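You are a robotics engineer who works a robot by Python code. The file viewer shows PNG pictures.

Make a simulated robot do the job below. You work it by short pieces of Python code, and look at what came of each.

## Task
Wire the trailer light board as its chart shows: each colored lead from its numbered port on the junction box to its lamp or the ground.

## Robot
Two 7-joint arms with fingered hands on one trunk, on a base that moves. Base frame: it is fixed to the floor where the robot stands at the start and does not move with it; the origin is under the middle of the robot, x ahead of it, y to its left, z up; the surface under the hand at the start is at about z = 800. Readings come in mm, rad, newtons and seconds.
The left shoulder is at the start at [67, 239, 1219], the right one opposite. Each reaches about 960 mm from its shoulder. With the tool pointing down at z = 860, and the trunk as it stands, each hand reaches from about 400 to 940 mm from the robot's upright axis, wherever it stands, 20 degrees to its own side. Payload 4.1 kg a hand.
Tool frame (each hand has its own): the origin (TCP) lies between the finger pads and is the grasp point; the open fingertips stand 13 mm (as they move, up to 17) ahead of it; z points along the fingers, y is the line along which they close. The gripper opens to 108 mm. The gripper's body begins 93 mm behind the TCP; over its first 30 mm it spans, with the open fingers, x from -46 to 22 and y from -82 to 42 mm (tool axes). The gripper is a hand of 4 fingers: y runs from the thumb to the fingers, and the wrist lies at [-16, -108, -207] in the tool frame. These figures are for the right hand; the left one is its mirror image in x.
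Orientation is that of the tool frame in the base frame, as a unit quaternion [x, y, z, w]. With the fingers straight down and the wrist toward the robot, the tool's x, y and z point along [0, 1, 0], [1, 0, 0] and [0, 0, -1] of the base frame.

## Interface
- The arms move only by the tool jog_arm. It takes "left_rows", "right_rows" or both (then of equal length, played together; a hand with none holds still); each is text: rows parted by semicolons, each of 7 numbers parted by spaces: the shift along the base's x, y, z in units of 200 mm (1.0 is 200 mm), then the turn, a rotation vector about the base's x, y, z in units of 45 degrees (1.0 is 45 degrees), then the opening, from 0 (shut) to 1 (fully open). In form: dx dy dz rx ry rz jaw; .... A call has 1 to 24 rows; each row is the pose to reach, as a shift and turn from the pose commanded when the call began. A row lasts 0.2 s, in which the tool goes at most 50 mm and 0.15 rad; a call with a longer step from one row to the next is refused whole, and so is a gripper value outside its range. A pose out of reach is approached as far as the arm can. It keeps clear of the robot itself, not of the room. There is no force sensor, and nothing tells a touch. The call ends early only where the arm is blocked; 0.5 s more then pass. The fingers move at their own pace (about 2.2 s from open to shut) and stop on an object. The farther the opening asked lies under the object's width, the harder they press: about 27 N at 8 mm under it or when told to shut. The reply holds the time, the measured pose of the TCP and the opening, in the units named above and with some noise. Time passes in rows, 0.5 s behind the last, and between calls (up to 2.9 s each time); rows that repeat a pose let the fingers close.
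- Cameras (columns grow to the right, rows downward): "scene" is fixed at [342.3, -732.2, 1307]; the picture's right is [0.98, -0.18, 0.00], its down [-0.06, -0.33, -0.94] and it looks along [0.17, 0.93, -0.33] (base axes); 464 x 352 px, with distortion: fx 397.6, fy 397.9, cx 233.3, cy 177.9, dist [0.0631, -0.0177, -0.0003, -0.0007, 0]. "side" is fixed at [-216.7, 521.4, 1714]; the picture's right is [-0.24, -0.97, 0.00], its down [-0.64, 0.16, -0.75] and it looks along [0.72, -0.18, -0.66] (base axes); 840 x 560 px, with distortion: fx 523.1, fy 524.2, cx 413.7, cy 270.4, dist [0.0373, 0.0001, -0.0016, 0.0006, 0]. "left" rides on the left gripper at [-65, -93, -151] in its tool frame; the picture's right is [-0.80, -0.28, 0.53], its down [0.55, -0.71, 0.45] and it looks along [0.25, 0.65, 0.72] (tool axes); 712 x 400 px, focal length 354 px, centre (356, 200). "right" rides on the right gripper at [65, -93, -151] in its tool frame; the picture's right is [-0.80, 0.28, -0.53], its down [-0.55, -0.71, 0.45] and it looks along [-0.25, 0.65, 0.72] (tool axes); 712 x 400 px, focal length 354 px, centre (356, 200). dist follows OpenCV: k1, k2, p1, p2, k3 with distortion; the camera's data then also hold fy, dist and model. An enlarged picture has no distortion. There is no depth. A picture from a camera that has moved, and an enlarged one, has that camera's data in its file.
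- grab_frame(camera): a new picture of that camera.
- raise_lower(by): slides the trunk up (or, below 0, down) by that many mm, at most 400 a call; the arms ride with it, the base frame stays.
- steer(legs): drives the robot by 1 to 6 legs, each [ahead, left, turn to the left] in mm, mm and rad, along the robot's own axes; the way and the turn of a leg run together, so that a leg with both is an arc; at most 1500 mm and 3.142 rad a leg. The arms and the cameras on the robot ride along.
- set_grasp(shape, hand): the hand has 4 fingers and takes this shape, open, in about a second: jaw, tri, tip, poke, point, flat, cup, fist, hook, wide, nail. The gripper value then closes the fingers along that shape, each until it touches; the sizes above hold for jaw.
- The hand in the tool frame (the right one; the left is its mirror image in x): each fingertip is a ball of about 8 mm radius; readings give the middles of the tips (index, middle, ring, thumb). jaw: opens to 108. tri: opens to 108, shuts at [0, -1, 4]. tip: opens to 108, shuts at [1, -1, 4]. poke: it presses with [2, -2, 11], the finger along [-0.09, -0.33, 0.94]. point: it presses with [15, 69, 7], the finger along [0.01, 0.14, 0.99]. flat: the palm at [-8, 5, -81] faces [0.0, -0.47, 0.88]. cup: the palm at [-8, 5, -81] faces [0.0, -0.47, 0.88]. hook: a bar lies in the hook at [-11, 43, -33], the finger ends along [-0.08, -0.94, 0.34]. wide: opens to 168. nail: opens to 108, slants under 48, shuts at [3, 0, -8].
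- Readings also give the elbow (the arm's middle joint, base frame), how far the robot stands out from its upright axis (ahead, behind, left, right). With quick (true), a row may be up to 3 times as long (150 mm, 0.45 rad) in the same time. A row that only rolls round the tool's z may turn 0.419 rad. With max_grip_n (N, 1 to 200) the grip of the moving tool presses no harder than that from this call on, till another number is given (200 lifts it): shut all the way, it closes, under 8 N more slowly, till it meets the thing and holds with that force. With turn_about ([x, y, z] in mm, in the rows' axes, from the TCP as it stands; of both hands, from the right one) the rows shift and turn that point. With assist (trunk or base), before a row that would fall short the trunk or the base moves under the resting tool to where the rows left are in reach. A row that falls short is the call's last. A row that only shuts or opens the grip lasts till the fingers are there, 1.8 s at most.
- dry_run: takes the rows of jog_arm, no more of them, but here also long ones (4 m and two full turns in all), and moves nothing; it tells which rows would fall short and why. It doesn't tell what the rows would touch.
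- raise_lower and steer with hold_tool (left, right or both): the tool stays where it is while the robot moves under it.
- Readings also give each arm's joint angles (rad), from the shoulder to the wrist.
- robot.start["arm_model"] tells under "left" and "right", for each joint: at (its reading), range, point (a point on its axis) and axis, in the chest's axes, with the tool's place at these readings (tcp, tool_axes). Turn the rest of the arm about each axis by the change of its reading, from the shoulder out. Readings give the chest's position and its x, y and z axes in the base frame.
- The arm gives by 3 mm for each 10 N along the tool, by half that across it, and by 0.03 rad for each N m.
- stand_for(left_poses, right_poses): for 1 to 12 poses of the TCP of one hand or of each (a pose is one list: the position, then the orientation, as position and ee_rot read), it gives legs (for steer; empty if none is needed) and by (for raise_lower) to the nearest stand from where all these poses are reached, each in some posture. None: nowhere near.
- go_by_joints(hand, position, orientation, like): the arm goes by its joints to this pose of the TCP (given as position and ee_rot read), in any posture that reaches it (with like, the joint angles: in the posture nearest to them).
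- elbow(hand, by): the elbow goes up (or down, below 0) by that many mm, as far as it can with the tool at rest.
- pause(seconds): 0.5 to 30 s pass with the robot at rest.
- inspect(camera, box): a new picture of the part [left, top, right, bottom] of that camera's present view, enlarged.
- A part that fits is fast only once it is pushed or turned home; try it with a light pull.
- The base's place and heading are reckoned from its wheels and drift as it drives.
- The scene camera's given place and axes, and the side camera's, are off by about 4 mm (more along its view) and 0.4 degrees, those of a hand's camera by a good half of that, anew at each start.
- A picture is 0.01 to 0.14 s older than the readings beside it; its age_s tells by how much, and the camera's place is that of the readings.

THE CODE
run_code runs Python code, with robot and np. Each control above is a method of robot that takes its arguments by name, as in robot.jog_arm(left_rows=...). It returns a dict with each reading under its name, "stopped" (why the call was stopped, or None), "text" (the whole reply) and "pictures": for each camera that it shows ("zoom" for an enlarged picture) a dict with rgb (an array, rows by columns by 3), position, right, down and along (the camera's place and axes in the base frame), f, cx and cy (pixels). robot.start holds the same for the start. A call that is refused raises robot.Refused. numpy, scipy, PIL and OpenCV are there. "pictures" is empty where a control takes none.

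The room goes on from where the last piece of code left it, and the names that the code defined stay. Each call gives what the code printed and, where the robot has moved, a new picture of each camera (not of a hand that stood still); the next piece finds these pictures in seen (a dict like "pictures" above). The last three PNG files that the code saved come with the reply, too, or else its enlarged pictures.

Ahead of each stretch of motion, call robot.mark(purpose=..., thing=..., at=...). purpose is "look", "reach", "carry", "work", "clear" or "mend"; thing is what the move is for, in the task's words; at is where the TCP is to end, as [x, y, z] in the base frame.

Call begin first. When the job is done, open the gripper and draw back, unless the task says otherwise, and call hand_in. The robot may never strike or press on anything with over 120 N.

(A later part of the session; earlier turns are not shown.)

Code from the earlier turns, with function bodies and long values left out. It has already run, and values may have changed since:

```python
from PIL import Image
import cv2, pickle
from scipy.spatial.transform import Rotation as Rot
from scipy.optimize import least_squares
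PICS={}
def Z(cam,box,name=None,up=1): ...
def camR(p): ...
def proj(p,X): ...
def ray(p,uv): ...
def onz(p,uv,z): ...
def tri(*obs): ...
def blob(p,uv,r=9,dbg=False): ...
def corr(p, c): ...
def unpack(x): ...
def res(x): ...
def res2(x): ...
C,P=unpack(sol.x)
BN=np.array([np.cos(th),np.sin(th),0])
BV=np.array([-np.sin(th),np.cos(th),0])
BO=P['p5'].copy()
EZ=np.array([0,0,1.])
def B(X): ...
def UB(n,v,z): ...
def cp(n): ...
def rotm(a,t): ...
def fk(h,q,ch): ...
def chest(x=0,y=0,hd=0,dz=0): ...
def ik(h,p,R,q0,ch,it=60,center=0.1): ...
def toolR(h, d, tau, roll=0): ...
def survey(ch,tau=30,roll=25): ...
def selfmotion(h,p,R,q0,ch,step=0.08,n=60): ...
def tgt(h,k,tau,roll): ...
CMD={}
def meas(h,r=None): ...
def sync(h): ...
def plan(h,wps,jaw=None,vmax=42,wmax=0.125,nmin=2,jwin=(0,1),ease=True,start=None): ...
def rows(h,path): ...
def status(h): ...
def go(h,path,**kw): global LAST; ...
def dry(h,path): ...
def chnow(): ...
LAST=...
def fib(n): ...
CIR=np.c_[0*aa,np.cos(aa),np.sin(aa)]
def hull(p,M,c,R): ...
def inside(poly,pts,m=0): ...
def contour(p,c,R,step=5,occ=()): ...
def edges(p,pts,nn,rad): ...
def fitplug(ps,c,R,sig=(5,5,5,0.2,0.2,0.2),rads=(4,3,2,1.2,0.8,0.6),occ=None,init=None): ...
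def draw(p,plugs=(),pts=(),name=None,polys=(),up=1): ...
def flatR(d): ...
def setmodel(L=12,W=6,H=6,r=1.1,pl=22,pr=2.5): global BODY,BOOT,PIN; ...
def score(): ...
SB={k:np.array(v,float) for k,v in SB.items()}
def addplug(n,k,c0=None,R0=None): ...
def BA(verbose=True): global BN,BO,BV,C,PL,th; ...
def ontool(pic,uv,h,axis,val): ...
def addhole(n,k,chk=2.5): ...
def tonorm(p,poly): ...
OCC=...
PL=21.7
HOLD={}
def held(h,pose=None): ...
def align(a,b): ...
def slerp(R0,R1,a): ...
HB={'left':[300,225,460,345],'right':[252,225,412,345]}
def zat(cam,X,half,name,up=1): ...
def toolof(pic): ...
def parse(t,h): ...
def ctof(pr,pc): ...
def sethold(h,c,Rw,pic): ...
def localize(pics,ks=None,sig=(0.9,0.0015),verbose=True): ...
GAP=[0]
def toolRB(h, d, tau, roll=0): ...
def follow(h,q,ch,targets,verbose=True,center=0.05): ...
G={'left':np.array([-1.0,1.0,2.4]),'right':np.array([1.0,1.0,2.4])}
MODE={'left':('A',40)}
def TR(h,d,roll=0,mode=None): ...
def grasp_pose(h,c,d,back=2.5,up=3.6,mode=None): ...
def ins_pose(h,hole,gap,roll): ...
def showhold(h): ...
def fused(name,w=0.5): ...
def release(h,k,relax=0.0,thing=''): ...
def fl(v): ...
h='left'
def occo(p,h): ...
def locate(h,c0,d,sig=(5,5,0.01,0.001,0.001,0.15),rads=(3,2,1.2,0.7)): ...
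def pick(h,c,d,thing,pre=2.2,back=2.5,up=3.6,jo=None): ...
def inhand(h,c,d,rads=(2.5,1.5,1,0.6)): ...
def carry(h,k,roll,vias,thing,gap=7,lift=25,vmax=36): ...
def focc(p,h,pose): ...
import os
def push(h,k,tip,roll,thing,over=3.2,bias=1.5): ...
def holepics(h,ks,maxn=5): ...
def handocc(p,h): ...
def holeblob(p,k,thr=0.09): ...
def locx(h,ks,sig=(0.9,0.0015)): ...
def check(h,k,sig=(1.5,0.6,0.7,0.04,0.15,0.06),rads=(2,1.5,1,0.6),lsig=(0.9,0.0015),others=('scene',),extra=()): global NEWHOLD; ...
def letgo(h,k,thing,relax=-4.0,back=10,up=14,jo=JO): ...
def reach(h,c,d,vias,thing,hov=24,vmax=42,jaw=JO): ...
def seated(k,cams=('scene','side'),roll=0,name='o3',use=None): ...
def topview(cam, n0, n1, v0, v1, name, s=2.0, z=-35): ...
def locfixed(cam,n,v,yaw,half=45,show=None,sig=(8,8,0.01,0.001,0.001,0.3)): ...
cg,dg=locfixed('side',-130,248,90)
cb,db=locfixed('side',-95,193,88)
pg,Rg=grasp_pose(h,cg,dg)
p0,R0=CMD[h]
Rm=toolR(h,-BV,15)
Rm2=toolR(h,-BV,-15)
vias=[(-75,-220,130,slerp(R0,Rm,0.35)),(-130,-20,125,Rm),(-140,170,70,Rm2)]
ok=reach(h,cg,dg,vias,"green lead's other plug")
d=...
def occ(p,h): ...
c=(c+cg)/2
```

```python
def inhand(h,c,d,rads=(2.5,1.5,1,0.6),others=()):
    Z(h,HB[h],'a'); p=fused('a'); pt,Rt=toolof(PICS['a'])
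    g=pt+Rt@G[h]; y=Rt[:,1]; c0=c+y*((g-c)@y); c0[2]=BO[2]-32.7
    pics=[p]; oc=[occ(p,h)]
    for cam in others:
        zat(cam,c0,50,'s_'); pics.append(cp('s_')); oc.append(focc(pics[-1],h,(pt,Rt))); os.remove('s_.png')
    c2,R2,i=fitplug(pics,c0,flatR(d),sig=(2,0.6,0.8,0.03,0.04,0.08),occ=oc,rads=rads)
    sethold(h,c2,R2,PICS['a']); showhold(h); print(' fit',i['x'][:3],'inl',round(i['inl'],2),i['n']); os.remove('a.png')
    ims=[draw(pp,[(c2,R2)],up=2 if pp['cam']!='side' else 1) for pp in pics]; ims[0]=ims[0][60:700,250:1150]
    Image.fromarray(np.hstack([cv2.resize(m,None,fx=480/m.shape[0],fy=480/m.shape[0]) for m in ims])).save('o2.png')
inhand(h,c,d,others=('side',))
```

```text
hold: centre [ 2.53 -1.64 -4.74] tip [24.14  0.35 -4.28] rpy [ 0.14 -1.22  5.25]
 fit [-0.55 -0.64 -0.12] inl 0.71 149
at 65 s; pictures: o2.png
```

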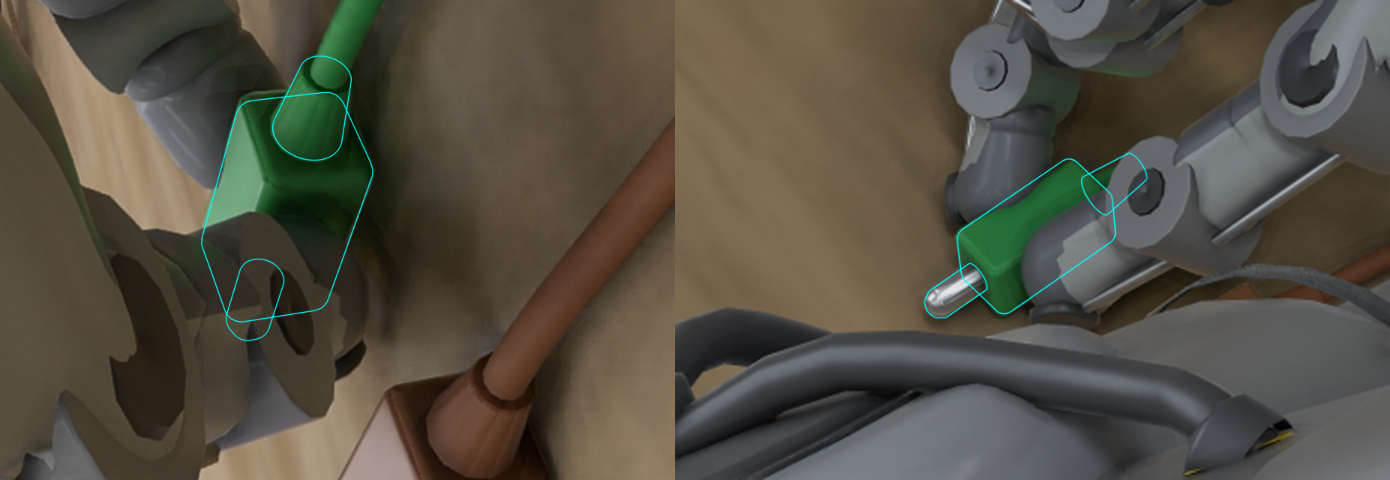

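```python
BOOT=np.concatenate([[-12,0,0]+3.6*CIR,[-19.8,0,0]+2.5*CIR])
def fitplug(ps,c,R,sig=(5,5,5,0.2,0.2,0.2),rads=(4,3,2,1.2,0.8,0.6),occ=None,init=None,loose=0.4):
    x=np.zeros(9); sig=np.r_[sig,[loose]*3]
    if init is not None: x[:len(init)]=init
    def pose(x,i=0): return (c+R@x[:3]+(x[6:] if i else 0),R@Rot.from_rotvec(x[3:6]).as_matrix())
    for rad in rads:
        D=[]
        for i,p in enumerate(ps):
            cc,RRm=pose(x,i); sc_=p['f']/((cc-p['position'])@p['along'])
            pts,X,nn,w=contour(p,cc,RRm,step=max(2,0.6*sc_),occ=occ[i] if occ else ())
            if len(pts)==0: continue
            w=w*(X[:,0]>-18.5)
            d,g=edges(p,pts,nn,max(2.0,rad*sc_)); D.append((p,X,pts+nn*d[:,None],nn,w*g,sc_,i))
        k=max(rad*0.35,0.2)
        def err(x,d):
            p,X,t,nn,w,sc_,i=d; cc,RRm=pose(x,i); return ((proj(p,X@RRm.T+cc)-t)*nn).sum(1)/sc_
        def f(x):
            r=[]
            for d in D: e=err(x,d); r.append(d[4]*np.sign(e)*k*np.sqrt(np.log1p((e/k)**2))/0.4)
            return np.r_[np.concatenate(r),x/sig]
        s=least_squares(f,x,x_scale=[1,1,1,.05,.05,.05,1,1,1]); x=s.x
    cc,RRm=pose(x); e=np.concatenate([np.abs(err(x,d)) for d in D]); global SHIFT; SHIFT=x[6:].copy()
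    return cc,RRm,dict(x=x[:6],shift=x[6:],inl=float((e<0.3).mean()),n=len(e),sd=np.sqrt(np.diag(np.linalg.inv(s.jac.T@s.jac))))
def inhand(h,c,d,rads=(2.5,1.5,1,0.6),others=()):
    Z(h,HB[h],'a'); p=fused('a'); pt,Rt=toolof(PICS['a'])
    g=pt+Rt@G[h]; y=Rt[:,1]; c0=c+y*((g-c)@y); c0[2]=BO[2]-32.7
    pics=[p]; oc=[occ(p,h)]
    for cam in others:
        zat(cam,c0,50,'s_'); pics.append(cp('s_')); oc.append(focc(pics[-1],h,(pt,Rt))); os.remove('s_.png')
    c2,R2,i=fitplug(pics,c0,flatR(d),sig=(2,0.5,0.8,0.03,0.04,0.08),occ=oc,rads=rads,loose=1.0)
    sethold(h,c2,R2,PICS['a']); showhold(h); print(' fit',i['x'][:3],'shift',i['shift'],'inl',round(i['inl'],2),i['n']); os.remove('a.png')
    ims=[draw(pp,[(c2+(SHIFT if j else 0),R2)],up=2 if pp['cam']!='side' else 1) for j,pp in enumerate(pics)]; ims[0]=ims[0][60:700,250:1150]
    Image.fromarray(np.hstack([cv2.resize(m,None,fx=480/m.shape[0],fy=480/m.shape[0]) for m in ims])).save('o2.png')
inhand(h,c,d,others=('side',))
```

```text
hold: centre [ 1.64 -1.61 -4.44] tip [23.29 -0.13 -4.04] rpy [ 0.81 -1.02  3.92]
 fit [-1.44 -0.61  0.18] shift [-0.56  0.74 -0.4 ] inl 0.75 170
at 65 s; pictures: o2.png
```

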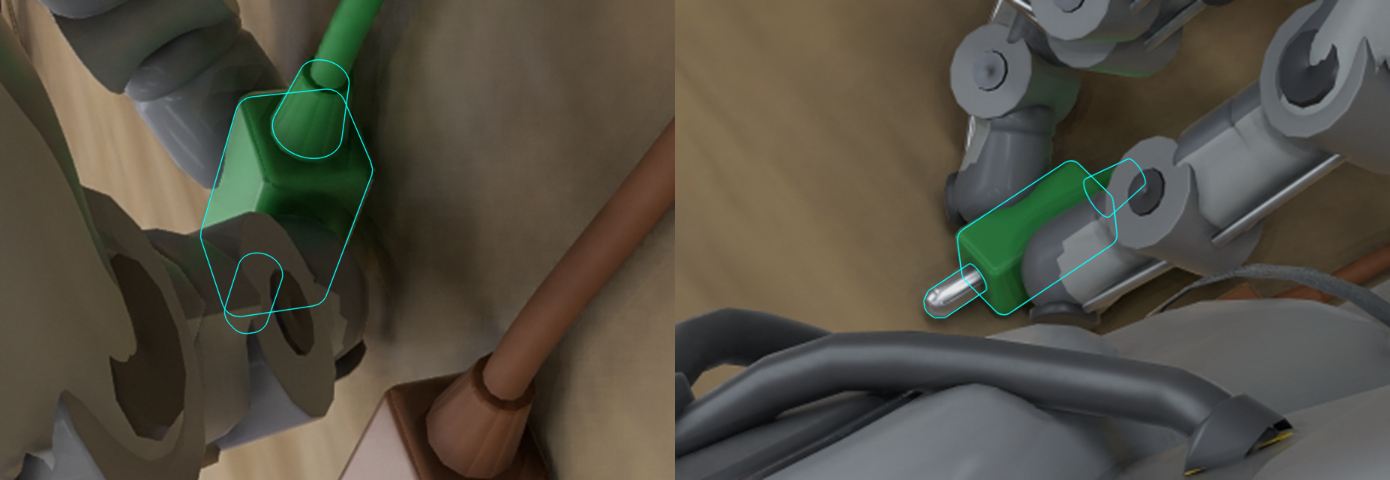

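```python
def carry(h,k,roll,vias,thing,gap=7,lift=(0,0,25),vmax=38,pre=(22,0,3)):
    pi_,Ri=ins_pose(h,P[k],gap,roll); p0,R0=CMD[h]
    wps=[(p0+BN*lift[0]+BV*lift[1]+EZ*lift[2],R0)]+[(UB(*v[:3]),slerp(R0,Ri,v[3]) if np.isscalar(v[3]) else v[3]) for v in vias]+[(pi_-BN*pre[0]+BV*pre[1]+EZ*pre[2],Ri),(pi_,Ri)]
    path=plan(h,wps,vmax=vmax)
    if len(path)>24 and len(path)<=27: path=plan(h,wps,vmax=vmax*1.15,wmax=0.135)
    r=robot.dry_run(**{h+'_rows':rows(h,path if len(path)<=24 else [path[int(round(i))] for i in np.linspace(0,len(path)-1,24)])})
    if 'every row' not in r['text']: print(r['text']); return False
    robot.mark(purpose="carry",thing=thing,at=fl(pi_)); GAP[0]=gap
    return go(h,path)
ok=carry(h,'p9',-5,[(-160,215,55,0.1),(-175,100,105,0.4),(-135,-50,85,0.85)],"green lead to port 9",gap=8,lift=(-8,-3,25),pre=(25,0,8))
if ok: c2,R2,tip=check(h,'p9',sig=(1,0.5,0.6,0.04,0.08,0.05))
```

```text
left B [ -31.14 -117.63    7.26] err [0.01 0.27 2.96] rot err [0.03 0.4  0.14] w 10.6 q [ 0.7   0.83 -1.29  1.53 -0.24 -0.34  0.5 ] elbow [-288.  306.  267.] chest z 1298.3
  tips [-1.5, 9.6, 3.2] [-0.5, -10.5, 2.7] clock 68.8
 loc ['p8'] [-0.38  1.95 -0.37] [-0.03 -0.01  0.01] res 0.02
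hand tip [-8.83  2.39  0.51] axis [ 1.   -0.   -0.01] slip [-0.05  0.05 -0.25] [ 1.5  0.5 -0.4] inl 0.77 74
both tip [-9.03  1.78 -0.2 ] axis [ 1.   -0.03 -0.04] slip [-0.22 -0.03 -0.37] [ 1.3  2.1 -1.7] inl 0.71 124
 tool-cmd [-0.78  2.39  0.99]
at 69 s; pictures: scene, left, side, o1.png
```

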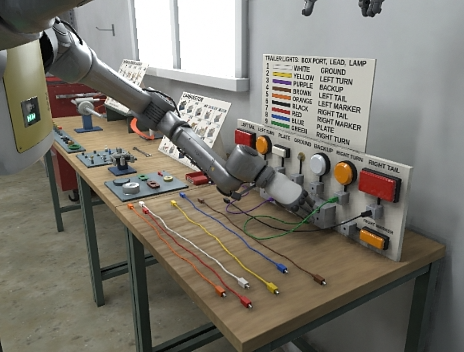

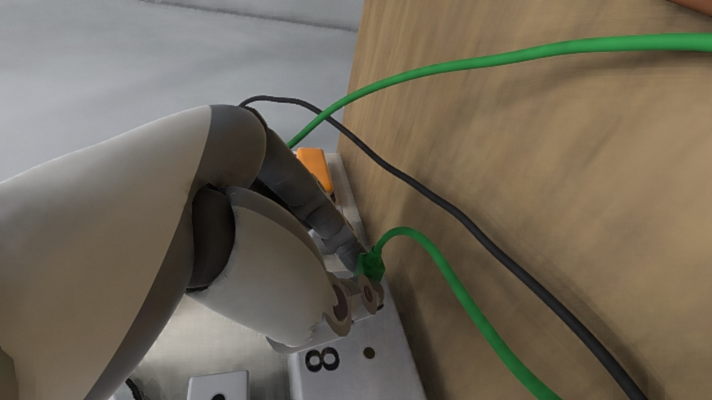

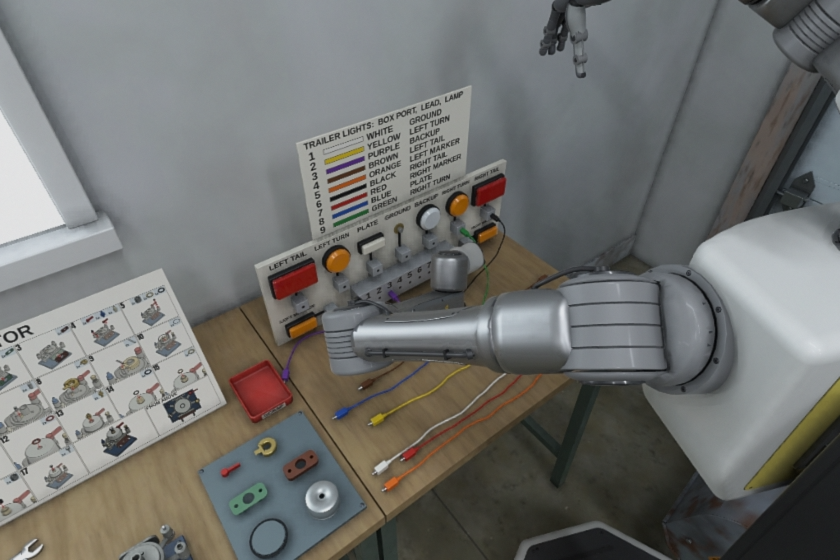

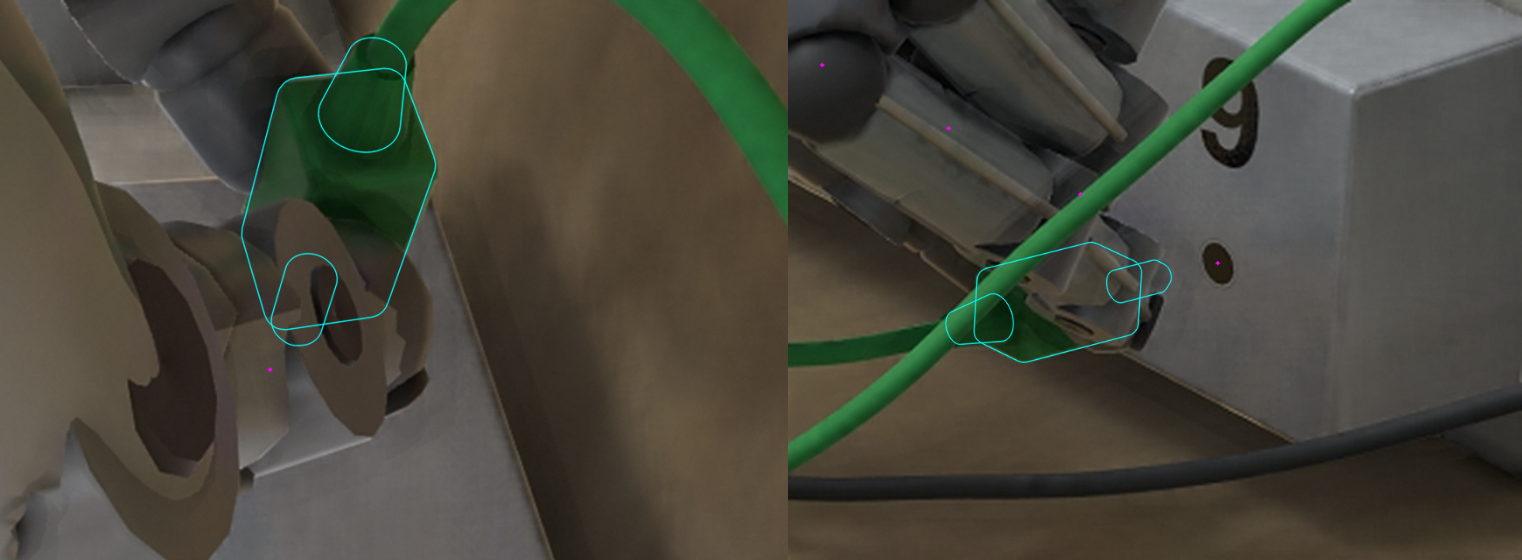

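```python
zat('right',P['p9']-BN*10,60,'br'); pr=cp('br')
b=[(k,holeblob(pr,k)) for k in('p8','p9','RMARK')]; print([(k,None if x is None else x-proj(pr,P[k])[0]) for k,x in b])
draw(pr,[(c2,R2)],pts=[P['p9'],P['p8']],name='o1',up=2)
zat('scene',P['p9']-BN*10,30,'b',2);
```

```text
[('p8', array([ 0.7 , -8.81])), ('p9', array([ 0.67, -8.08])), ('RMARK', None)]
at 69 s; pictures: br.png, o1.png, b.png
```

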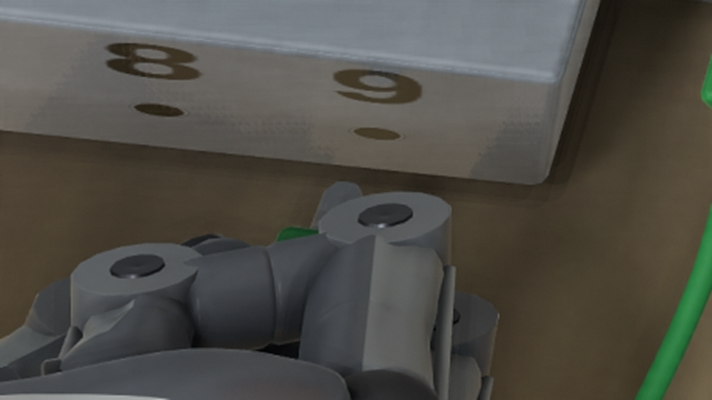

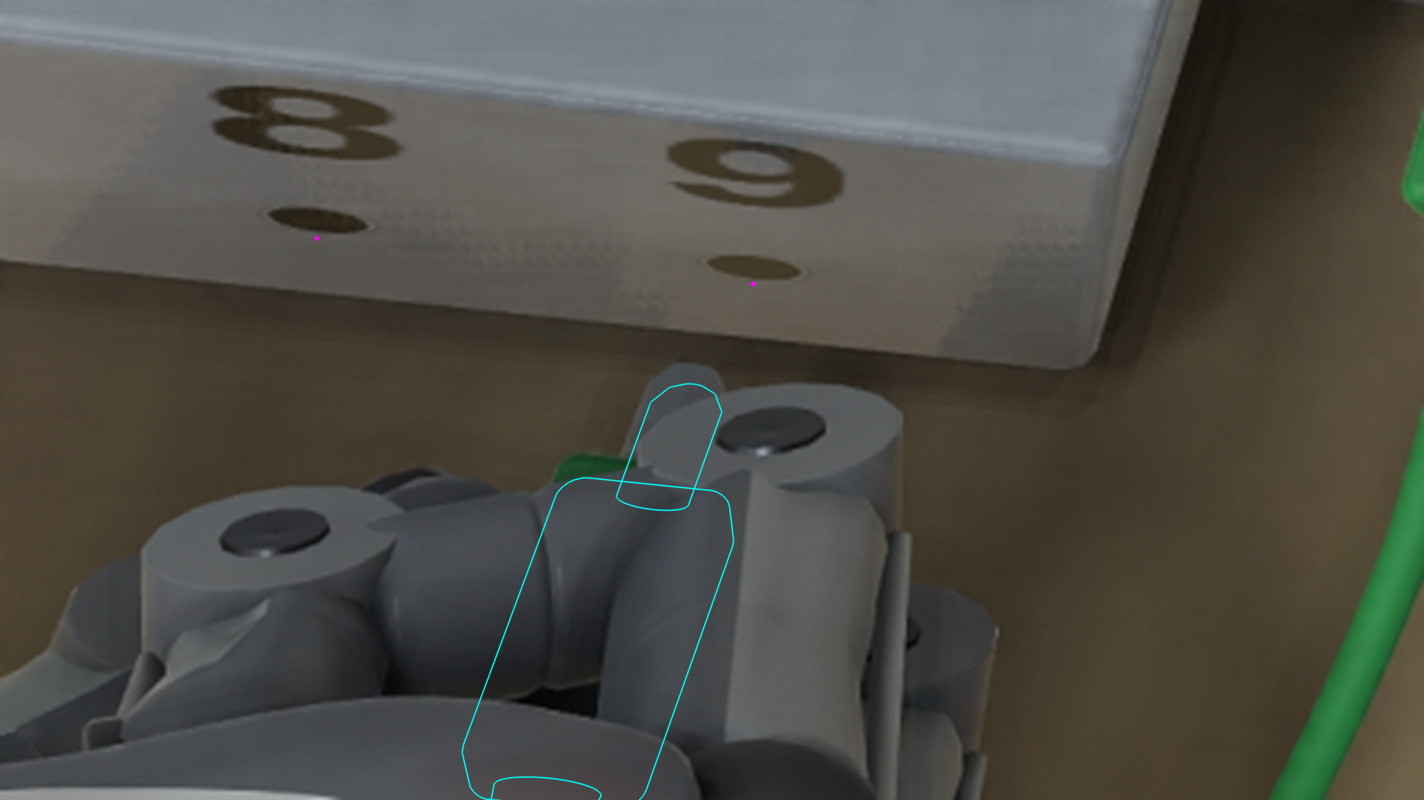

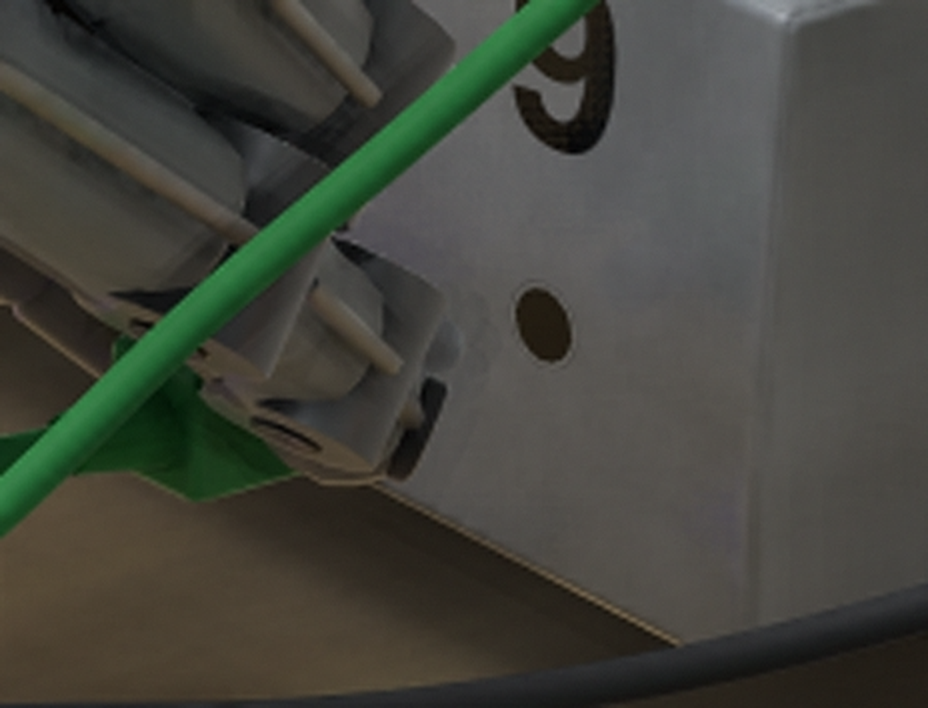

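```python
HOLD[h]=NEWHOLD
push(h,'p9',np.array([-9.0,1.9,0.1]),-5,"green plug into port 9",over=4.6,bias=1.3)
c2,R2,tip=check(h,'p9',sig=(2,0.6,0.7,0.04,0.1,0.06))
```

```text
left B [ -12.97 -120.61    3.86] err [-5.42 -0.69  0.96] rot err [-0.06  0.27  0.09] w 11.3 q [ 0.72  0.82 -1.29  1.45 -0.21 -0.29  0.49] elbow [-284.  296.  265.] chest z 1298.9
  tips [-1.5, 9.6, 3.2] [-0.5, -10.5, 2.7] clock 70.5
 loc ['p8'] [-1.19  0.75 -0.19] [-0.02 -0.02  0.01] res 0.02
hand tip [10.15 -0.84 -0.67] axis [ 1.   -0.04  0.02] slip [-0.11 -0.06  0.21] [ 0.1 -3.  -0.8] inl 0.77 74
both tip [ 9.54 -0.2  -0.06] axis [ 1.   -0.04  0.03] slip [-0.75  0.46  0.59] [ 0.3 -3.6 -0.6] inl 0.75 112
 tool-cmd [-5.1   2.13  0.56]
at 71 s; pictures: scene, left, side, o1.png
```

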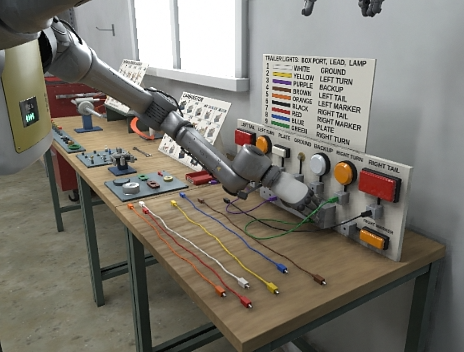

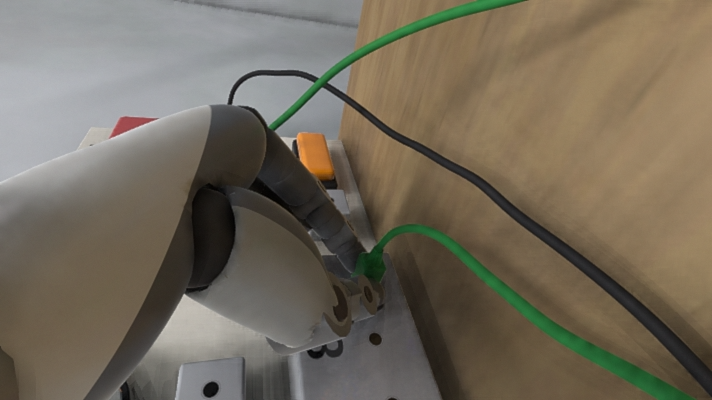

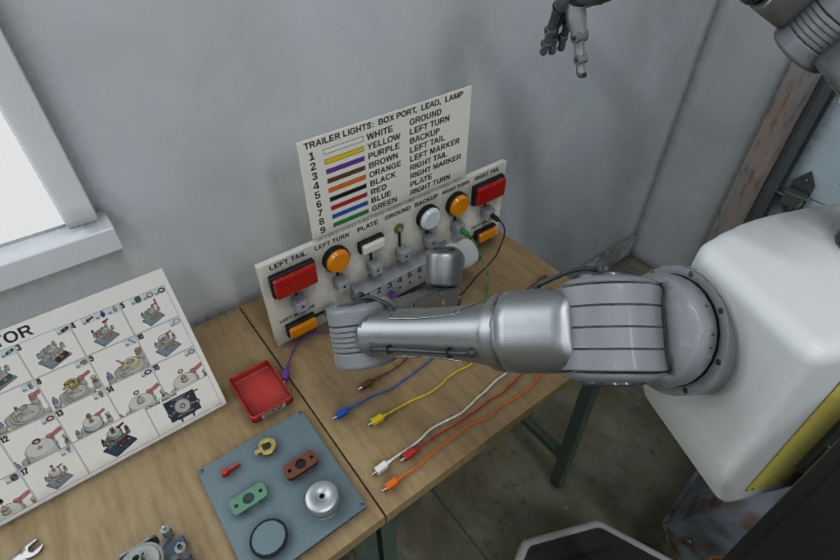

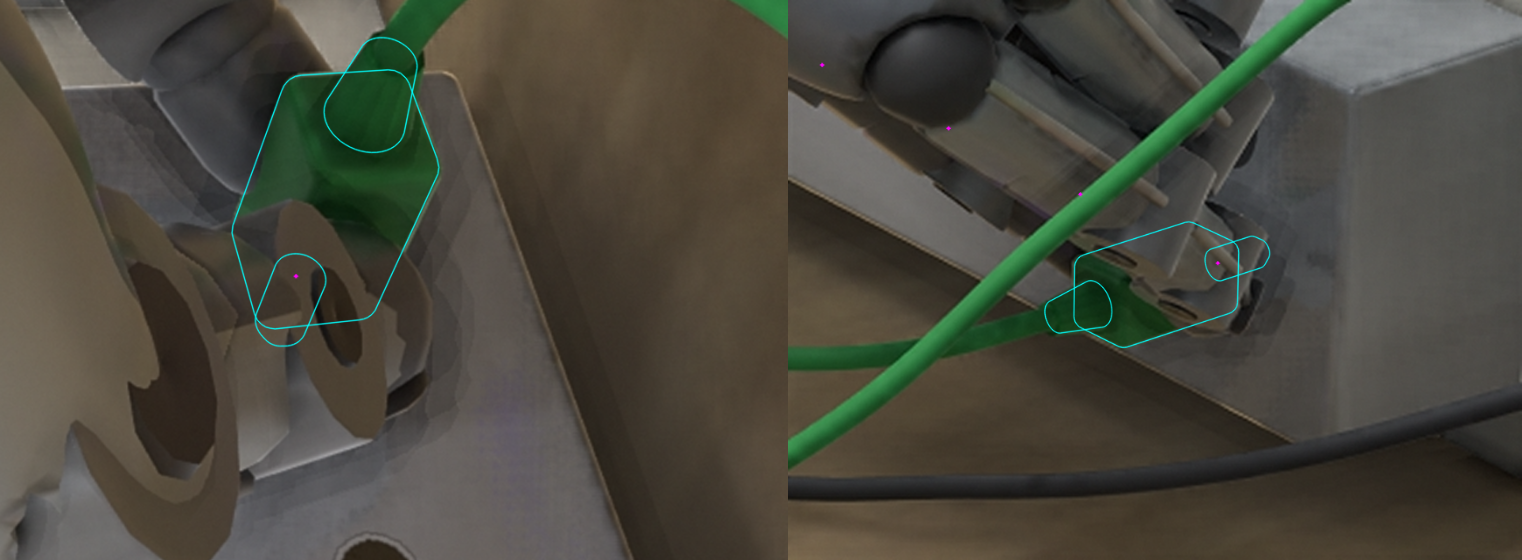

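```python
letgo(h,'p9',"green plug in port 9",relax=-5)
zat('right',P['p9']-BN*10,60,'br')
ok=reach(h,cb,db,[(-85,-70,75,0.15),(-115,120,60,0.85)],"black lead's other plug")
seated('p9',cams=('scene','right'),roll=-5,use=[0])
if ok: c,d=locate(h,cb,db)
os.remove('a.png')
```

```text
left B [ -33.33 -117.69   14.06] err [-1.09  0.68  1.18] rot err [-0.01  0.28 -0.01] w 21.4 q [ 0.71  0.85 -1.3   1.55 -0.22 -0.35  0.49] elbow [-284.  307.  273.] chest z 1298.4
  tips [0.4, 18.7, 5.3] [1.3, -19.4, 2.5] clock 72.6
left B [-100.46  188.81   -3.24] err [-2.13  0.65 -0.24] rot err [ 0.03  0.05 -0.15] w 21.8 q [ 0.44  0.87 -1.06  1.79 -0.01 -1.8   1.1 ] elbow [-346.  358.  226.] chest z 1298.0
  tips [0.4, 18.7, 5.3] [1.3, -19.4, 2.5] clock 76.3
p9 depth 8.91 off [0.02 0.03] rot [-4.13 -0.59 -1.59] inl 0.87 108
plug [-96.33 190.86 -33.  ] yaw 90.5 moved [-4.76 -0.95] inl 0.9 123 cmd-tool [ 1.41 -0.27  1.35]
at 76 s; pictures: scene, left, side, br.png, o3.png, o1.png
```

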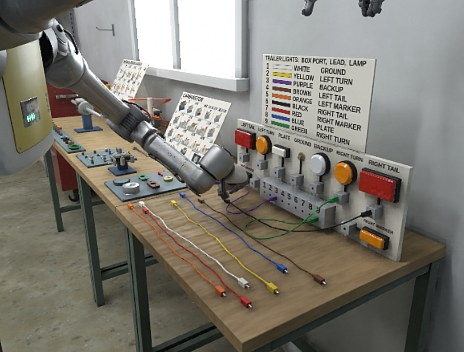

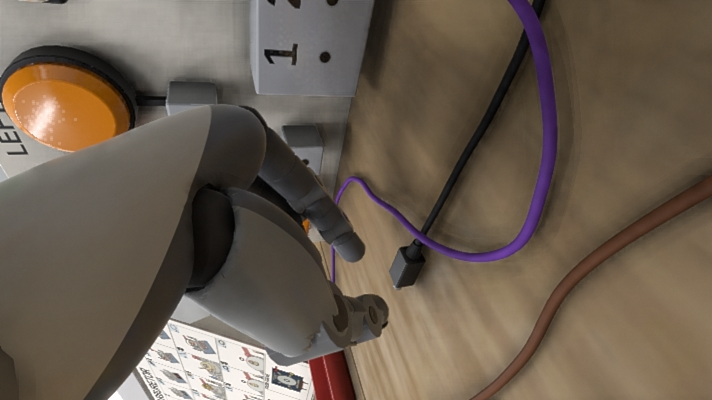

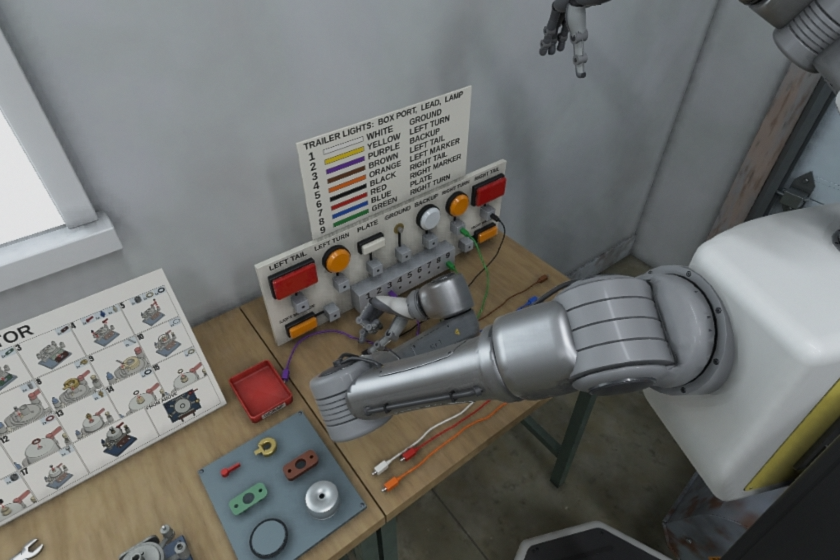

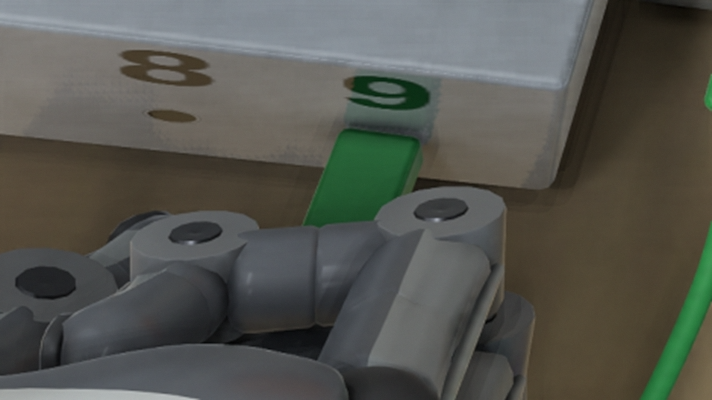

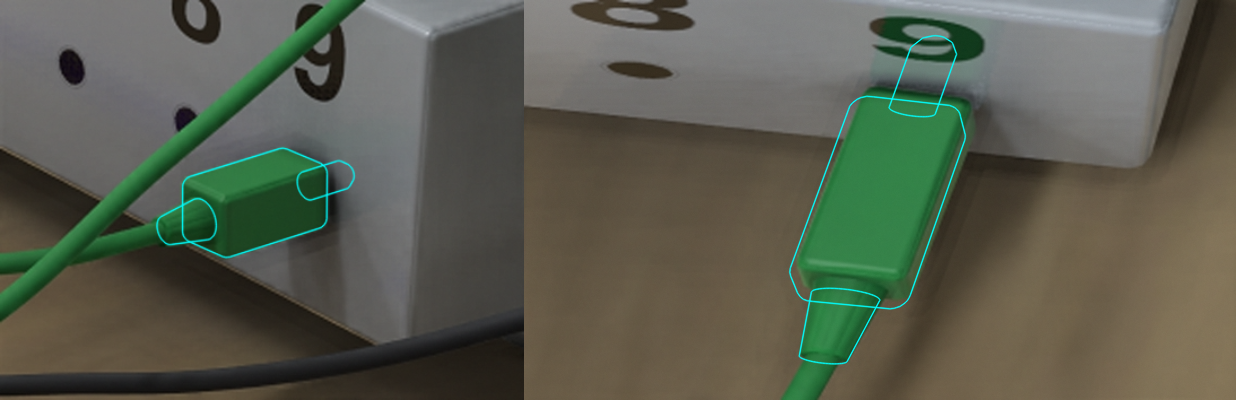

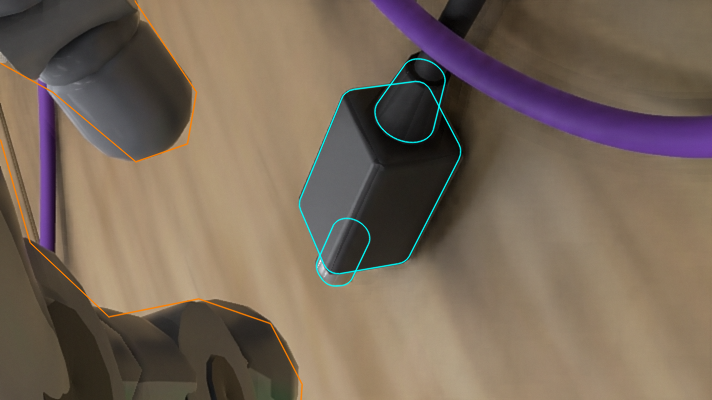

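```python
def tie(p,ks):
    ob=[(k,holeblob(p,k)) for k in ks]; ob=[(k,b) for k,b in ob if b is not None]
    if not ob: return p,0
    d=np.median([b-proj(p,P[k])[0] for k,b in ob],axis=0); q=dict(p); q['cx']=p['cx']+d[0]; q['cy']=p['cy']+d[1]
    return q,[(k,(b-proj(p,P[k])[0]).round(1)) for k,b in ob]
def seated(k,cams=('scene','side'),roll=0,name='o3',refs=None,each=True):
    c=P[k]-BN*12; R=Rot.from_rotvec(BN*np.radians(roll)).as_matrix()@flatR(BN); pics=[]
    for cam in cams:
        zat(cam,c,50,'s_'); p=cp('s_'); os.remove('s_.png')
        if refs: p,info=tie(p,refs); print(' ',cam,info)
        pics.append(p)
    hid=[[hull(pp,np.concatenate([[12.5,0,0]+4*CIR,[PL+2,0,0]+4*CIR]),c,R)[0]] for pp in pics]
    sets=[[j] for j in range(len(pics))] if each and len(pics)>1 else []
    for u in sets+[range(len(pics))]:
        c2,R2,i=fitplug([pics[j] for j in u],c,R,sig=(3,0.3,0.3,0.3,0.03,0.03),occ=[hid[j] for j in u],rads=(2,1.2,0.7),loose=0.15)
        print(k,[cams[j] for j in u],'depth %.2f'%(B(c2+R2[:,0]*PL)[0]-SB[k][0]),'off',i['x'][1:3],'rot',(np.degrees(i['x'][3:])+[roll,0,0]).round(1),'inl',round(i['inl'],2),i['n'])
    ims=[draw(pp,[(c2,R2)]) for pp in pics]; Image.fromarray(np.hstack([cv2.resize(m,None,fx=400/m.shape[0],fy=400/m.shape[0]) for m in ims])).save(name+'.png')
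seated('p9',cams=('scene','side','right'),roll=-5,refs=['p8','p7'])
seated('RTURN',cams=('scene','side','right'),roll=-20,name='o2')
zat('right',P['p9'],25,'br');
```

```text
scene [('p7', array([0.1, 0.8]))]
  side [('p8', array([-0.7,  0.6])), ('p7', array([-0.5,  0.5]))]
  right [('p8', array([13.6, -3.4]))]
p9 ['scene'] depth 8.97 off [0.1  0.19] rot [-4.1 -0.5 -1.3] inl 0.91 108
p9 ['side'] depth 9.86 off [ 0.78 -0.5 ] rot [-3.8 -1.  -2.8] inl 0.96 112
p9 ['right'] depth 9.46 off [0.84 0.13] rot [-3.  -0.2 -2.7] inl 0.88 135
p9 ['scene', 'side', 'right'] depth 9.60 off [ 0.77 -0.18] rot [-3.3 -1.  -2.8] inl 0.92 355
RTURN ['scene'] depth 9.55 off [-0.06 -0.29] rot [-20.1  -0.6  -0.5] inl 0.89 107
RTURN ['side'] depth 9.73 off [ 0.37 -0.15] rot [-20.8  -0.9  -0.5] inl 0.96 113
RTURN ['right'] depth 10.47 off [-1.21 -0.41] rot [-20.2  -0.3  -0.6] inl 0.95 132
RTURN ['scene', 'side', 'right'] depth 10.80 off [-0.22 -0.56] rot [-17.   -0.7  -0.3] inl 0.53 352
at 76 s; pictures: o3.png, o2.png, br.png
```

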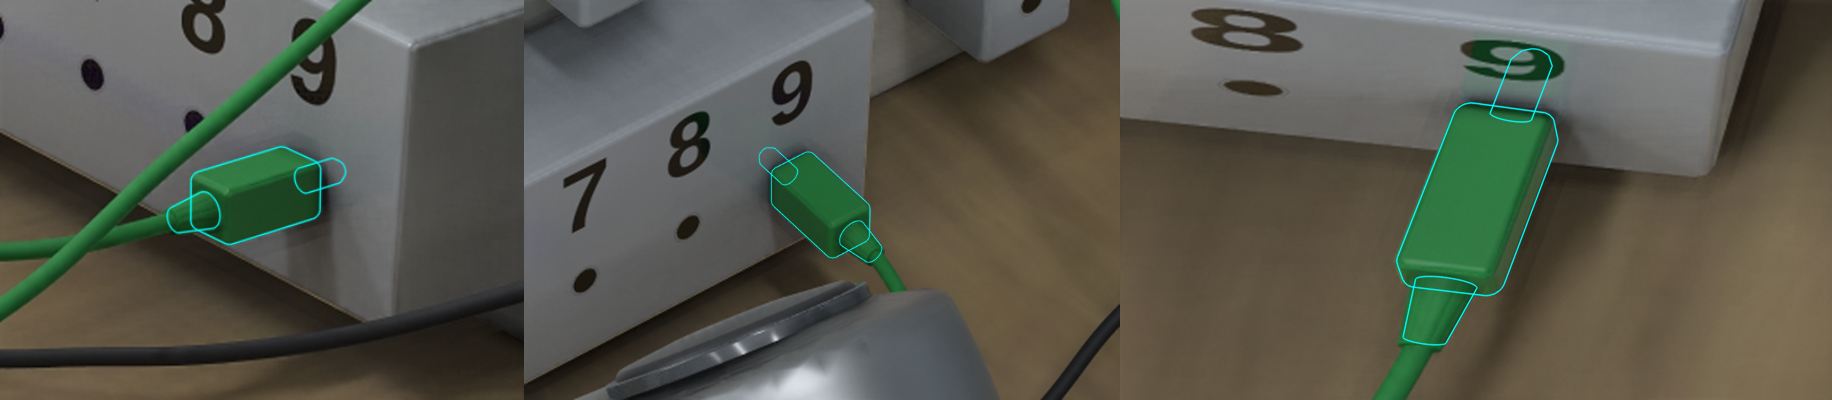

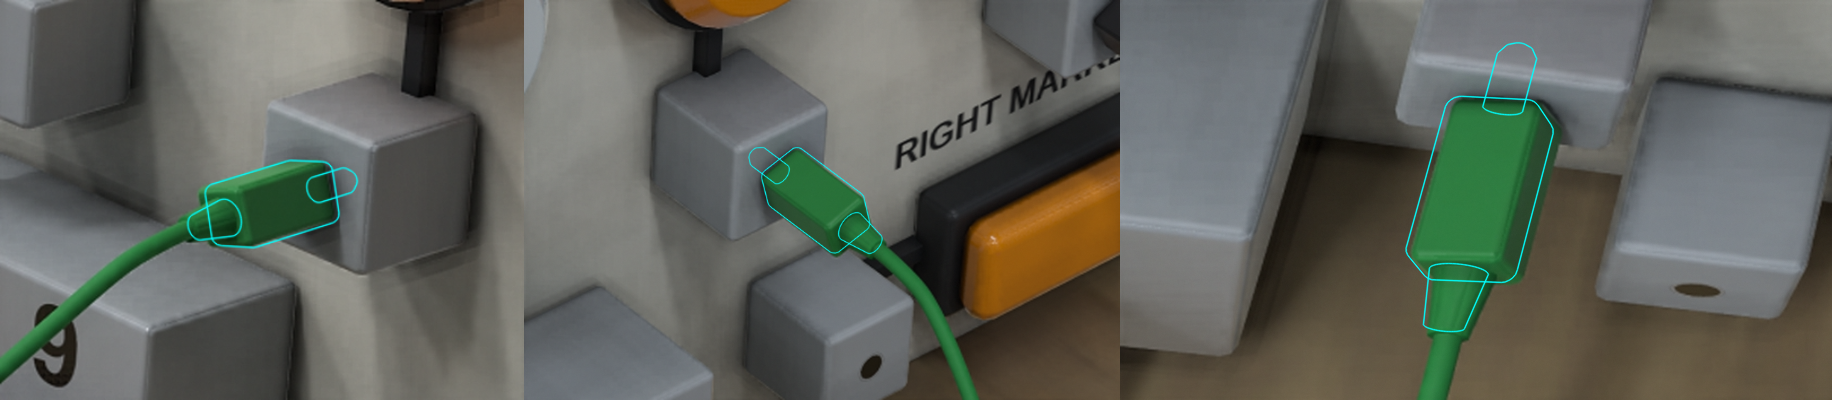

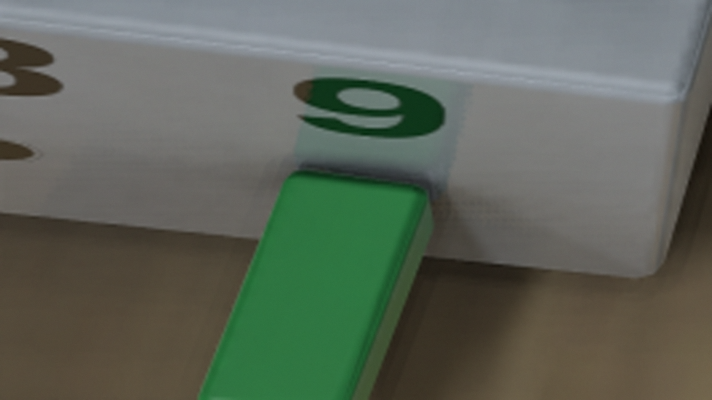

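```python
try:
    c3,d3=locfixed('side',-96.5,191,90,half=40,show='o3',sig=(3,3,0.01,0.001,0.001,0.05))
except Exception as e: print(e)
print(B(c))
c=UB(-96.3,191.0,-33)
pick(h,c,d,"black lead's other plug",pre=1.8,back=4.0); inhand(h,c,d)
```

```text
plug [-97.59 191.63 -33.  ] yaw 94.6 inl 0.42
[-94.92 190.58 -33.  ]
left B [-97.99 186.68 -26.34] err [-0.74  0.68  0.66] rot err [-0.01 -0.04 -0.22] w 16.7 q [ 0.44  0.83 -1.08  1.71 -0.01 -1.77  1.13] elbow [-348.  349.  221.] chest z 1298.9
  tips [-2.7, 10.7, 2.6] [-1.2, -12.0, 1.7] clock 78.3
 hold: centre [ 3.33 -1.22 -4.65] tip [25.03 -1.24 -4.44] rpy [ 0.76 -0.56 -0.05]
 fit [-1.68 -0.22  0.04] shift [0. 0. 0.] inl 0.69 67
at 79 s; pictures: scene, left, side, o3.png, o2.png
```

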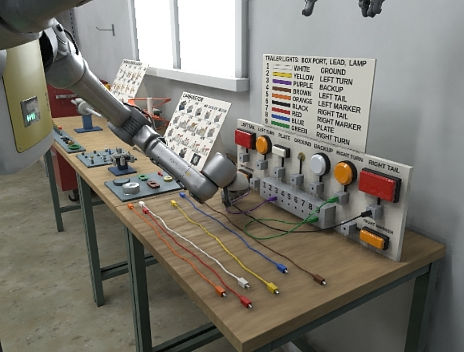

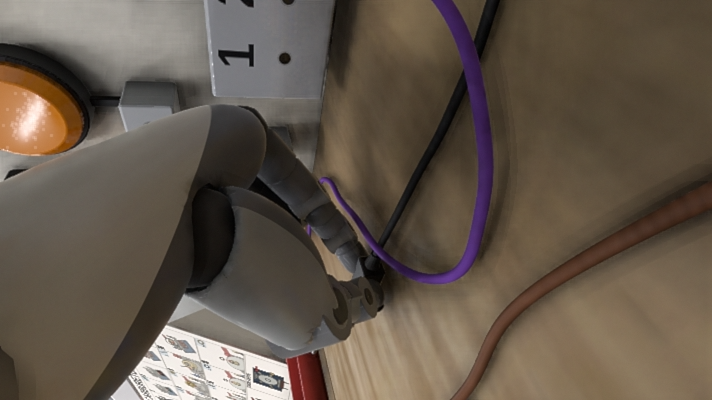

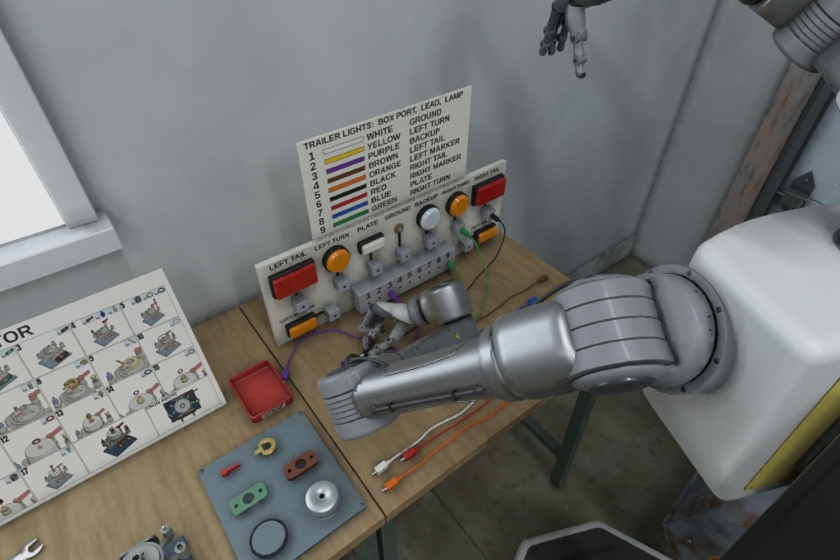

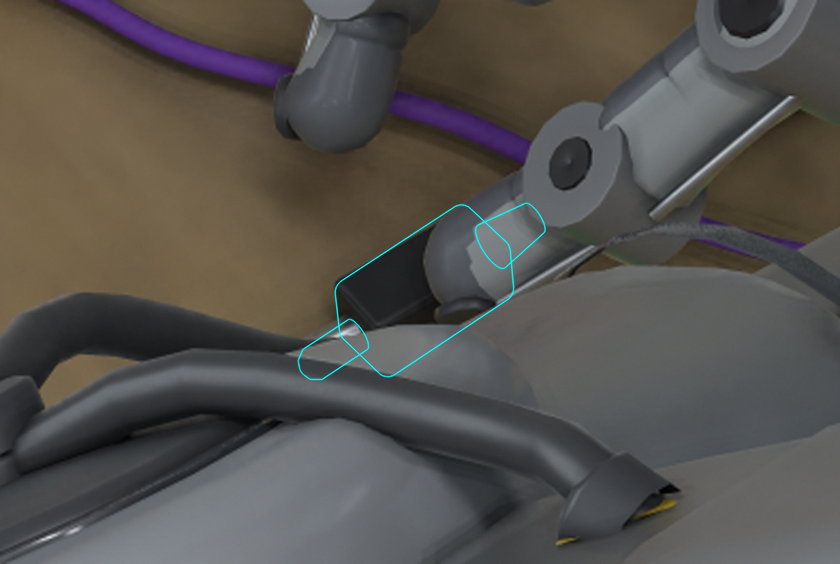

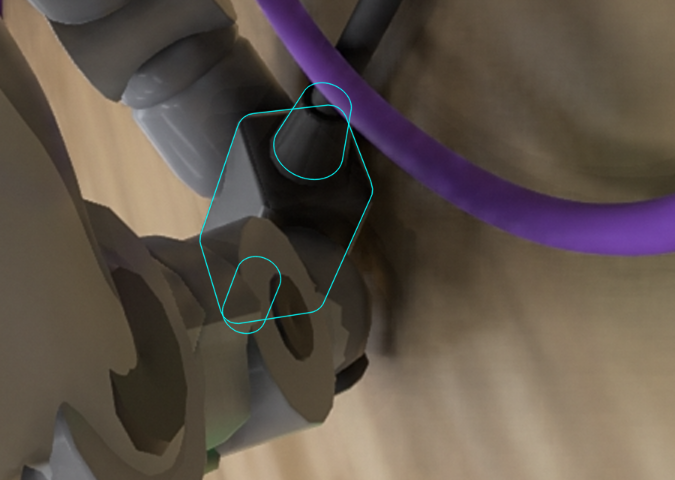

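```python
pi_,Ri=ins_pose(h,P['p6'],8,0); p0,R0=CMD[h]
path=plan(h,[(p0+EZ*8-BN*8,R0),(UB(-150,180,-14),R0),(UB(-195,165,0),slerp(R0,Ri,0.05)),(UB(-200,115,65),slerp(R0,Ri,0.3))],vmax=28)
robot.mark(purpose="carry",thing="black lead to port 6",at=fl(pi_))
r=robot.dry_run(left_rows=rows(h,path)); print(r['text'][:150])
if 'every row' in r['text']: go(h,path)
Z('scene',[190,165,390,285],'b',2);
```

```text
every row is in reach
left fingertips at the last pose, as now bent (base frame): [[476.0, 336.0, 901.0], [460.0, 301.0, 951.0], [457.0, 307.0, 970.0]
left B [-200.26  113.51   64.56] err [-0.26 -1.49 -0.44] rot err [ 0.18 -0.14 -0.16] w 11.5 q [ 0.43  0.94 -1.26  2.26 -0.21 -1.9   0.95] elbow [-353.  377.  238.] chest z 1296.1
  tips [-1.5, 10.4, 3.2] [-0.7, -11.9, 1.6] clock 81.3
at 82 s; pictures: scene, left, side, b.png
```

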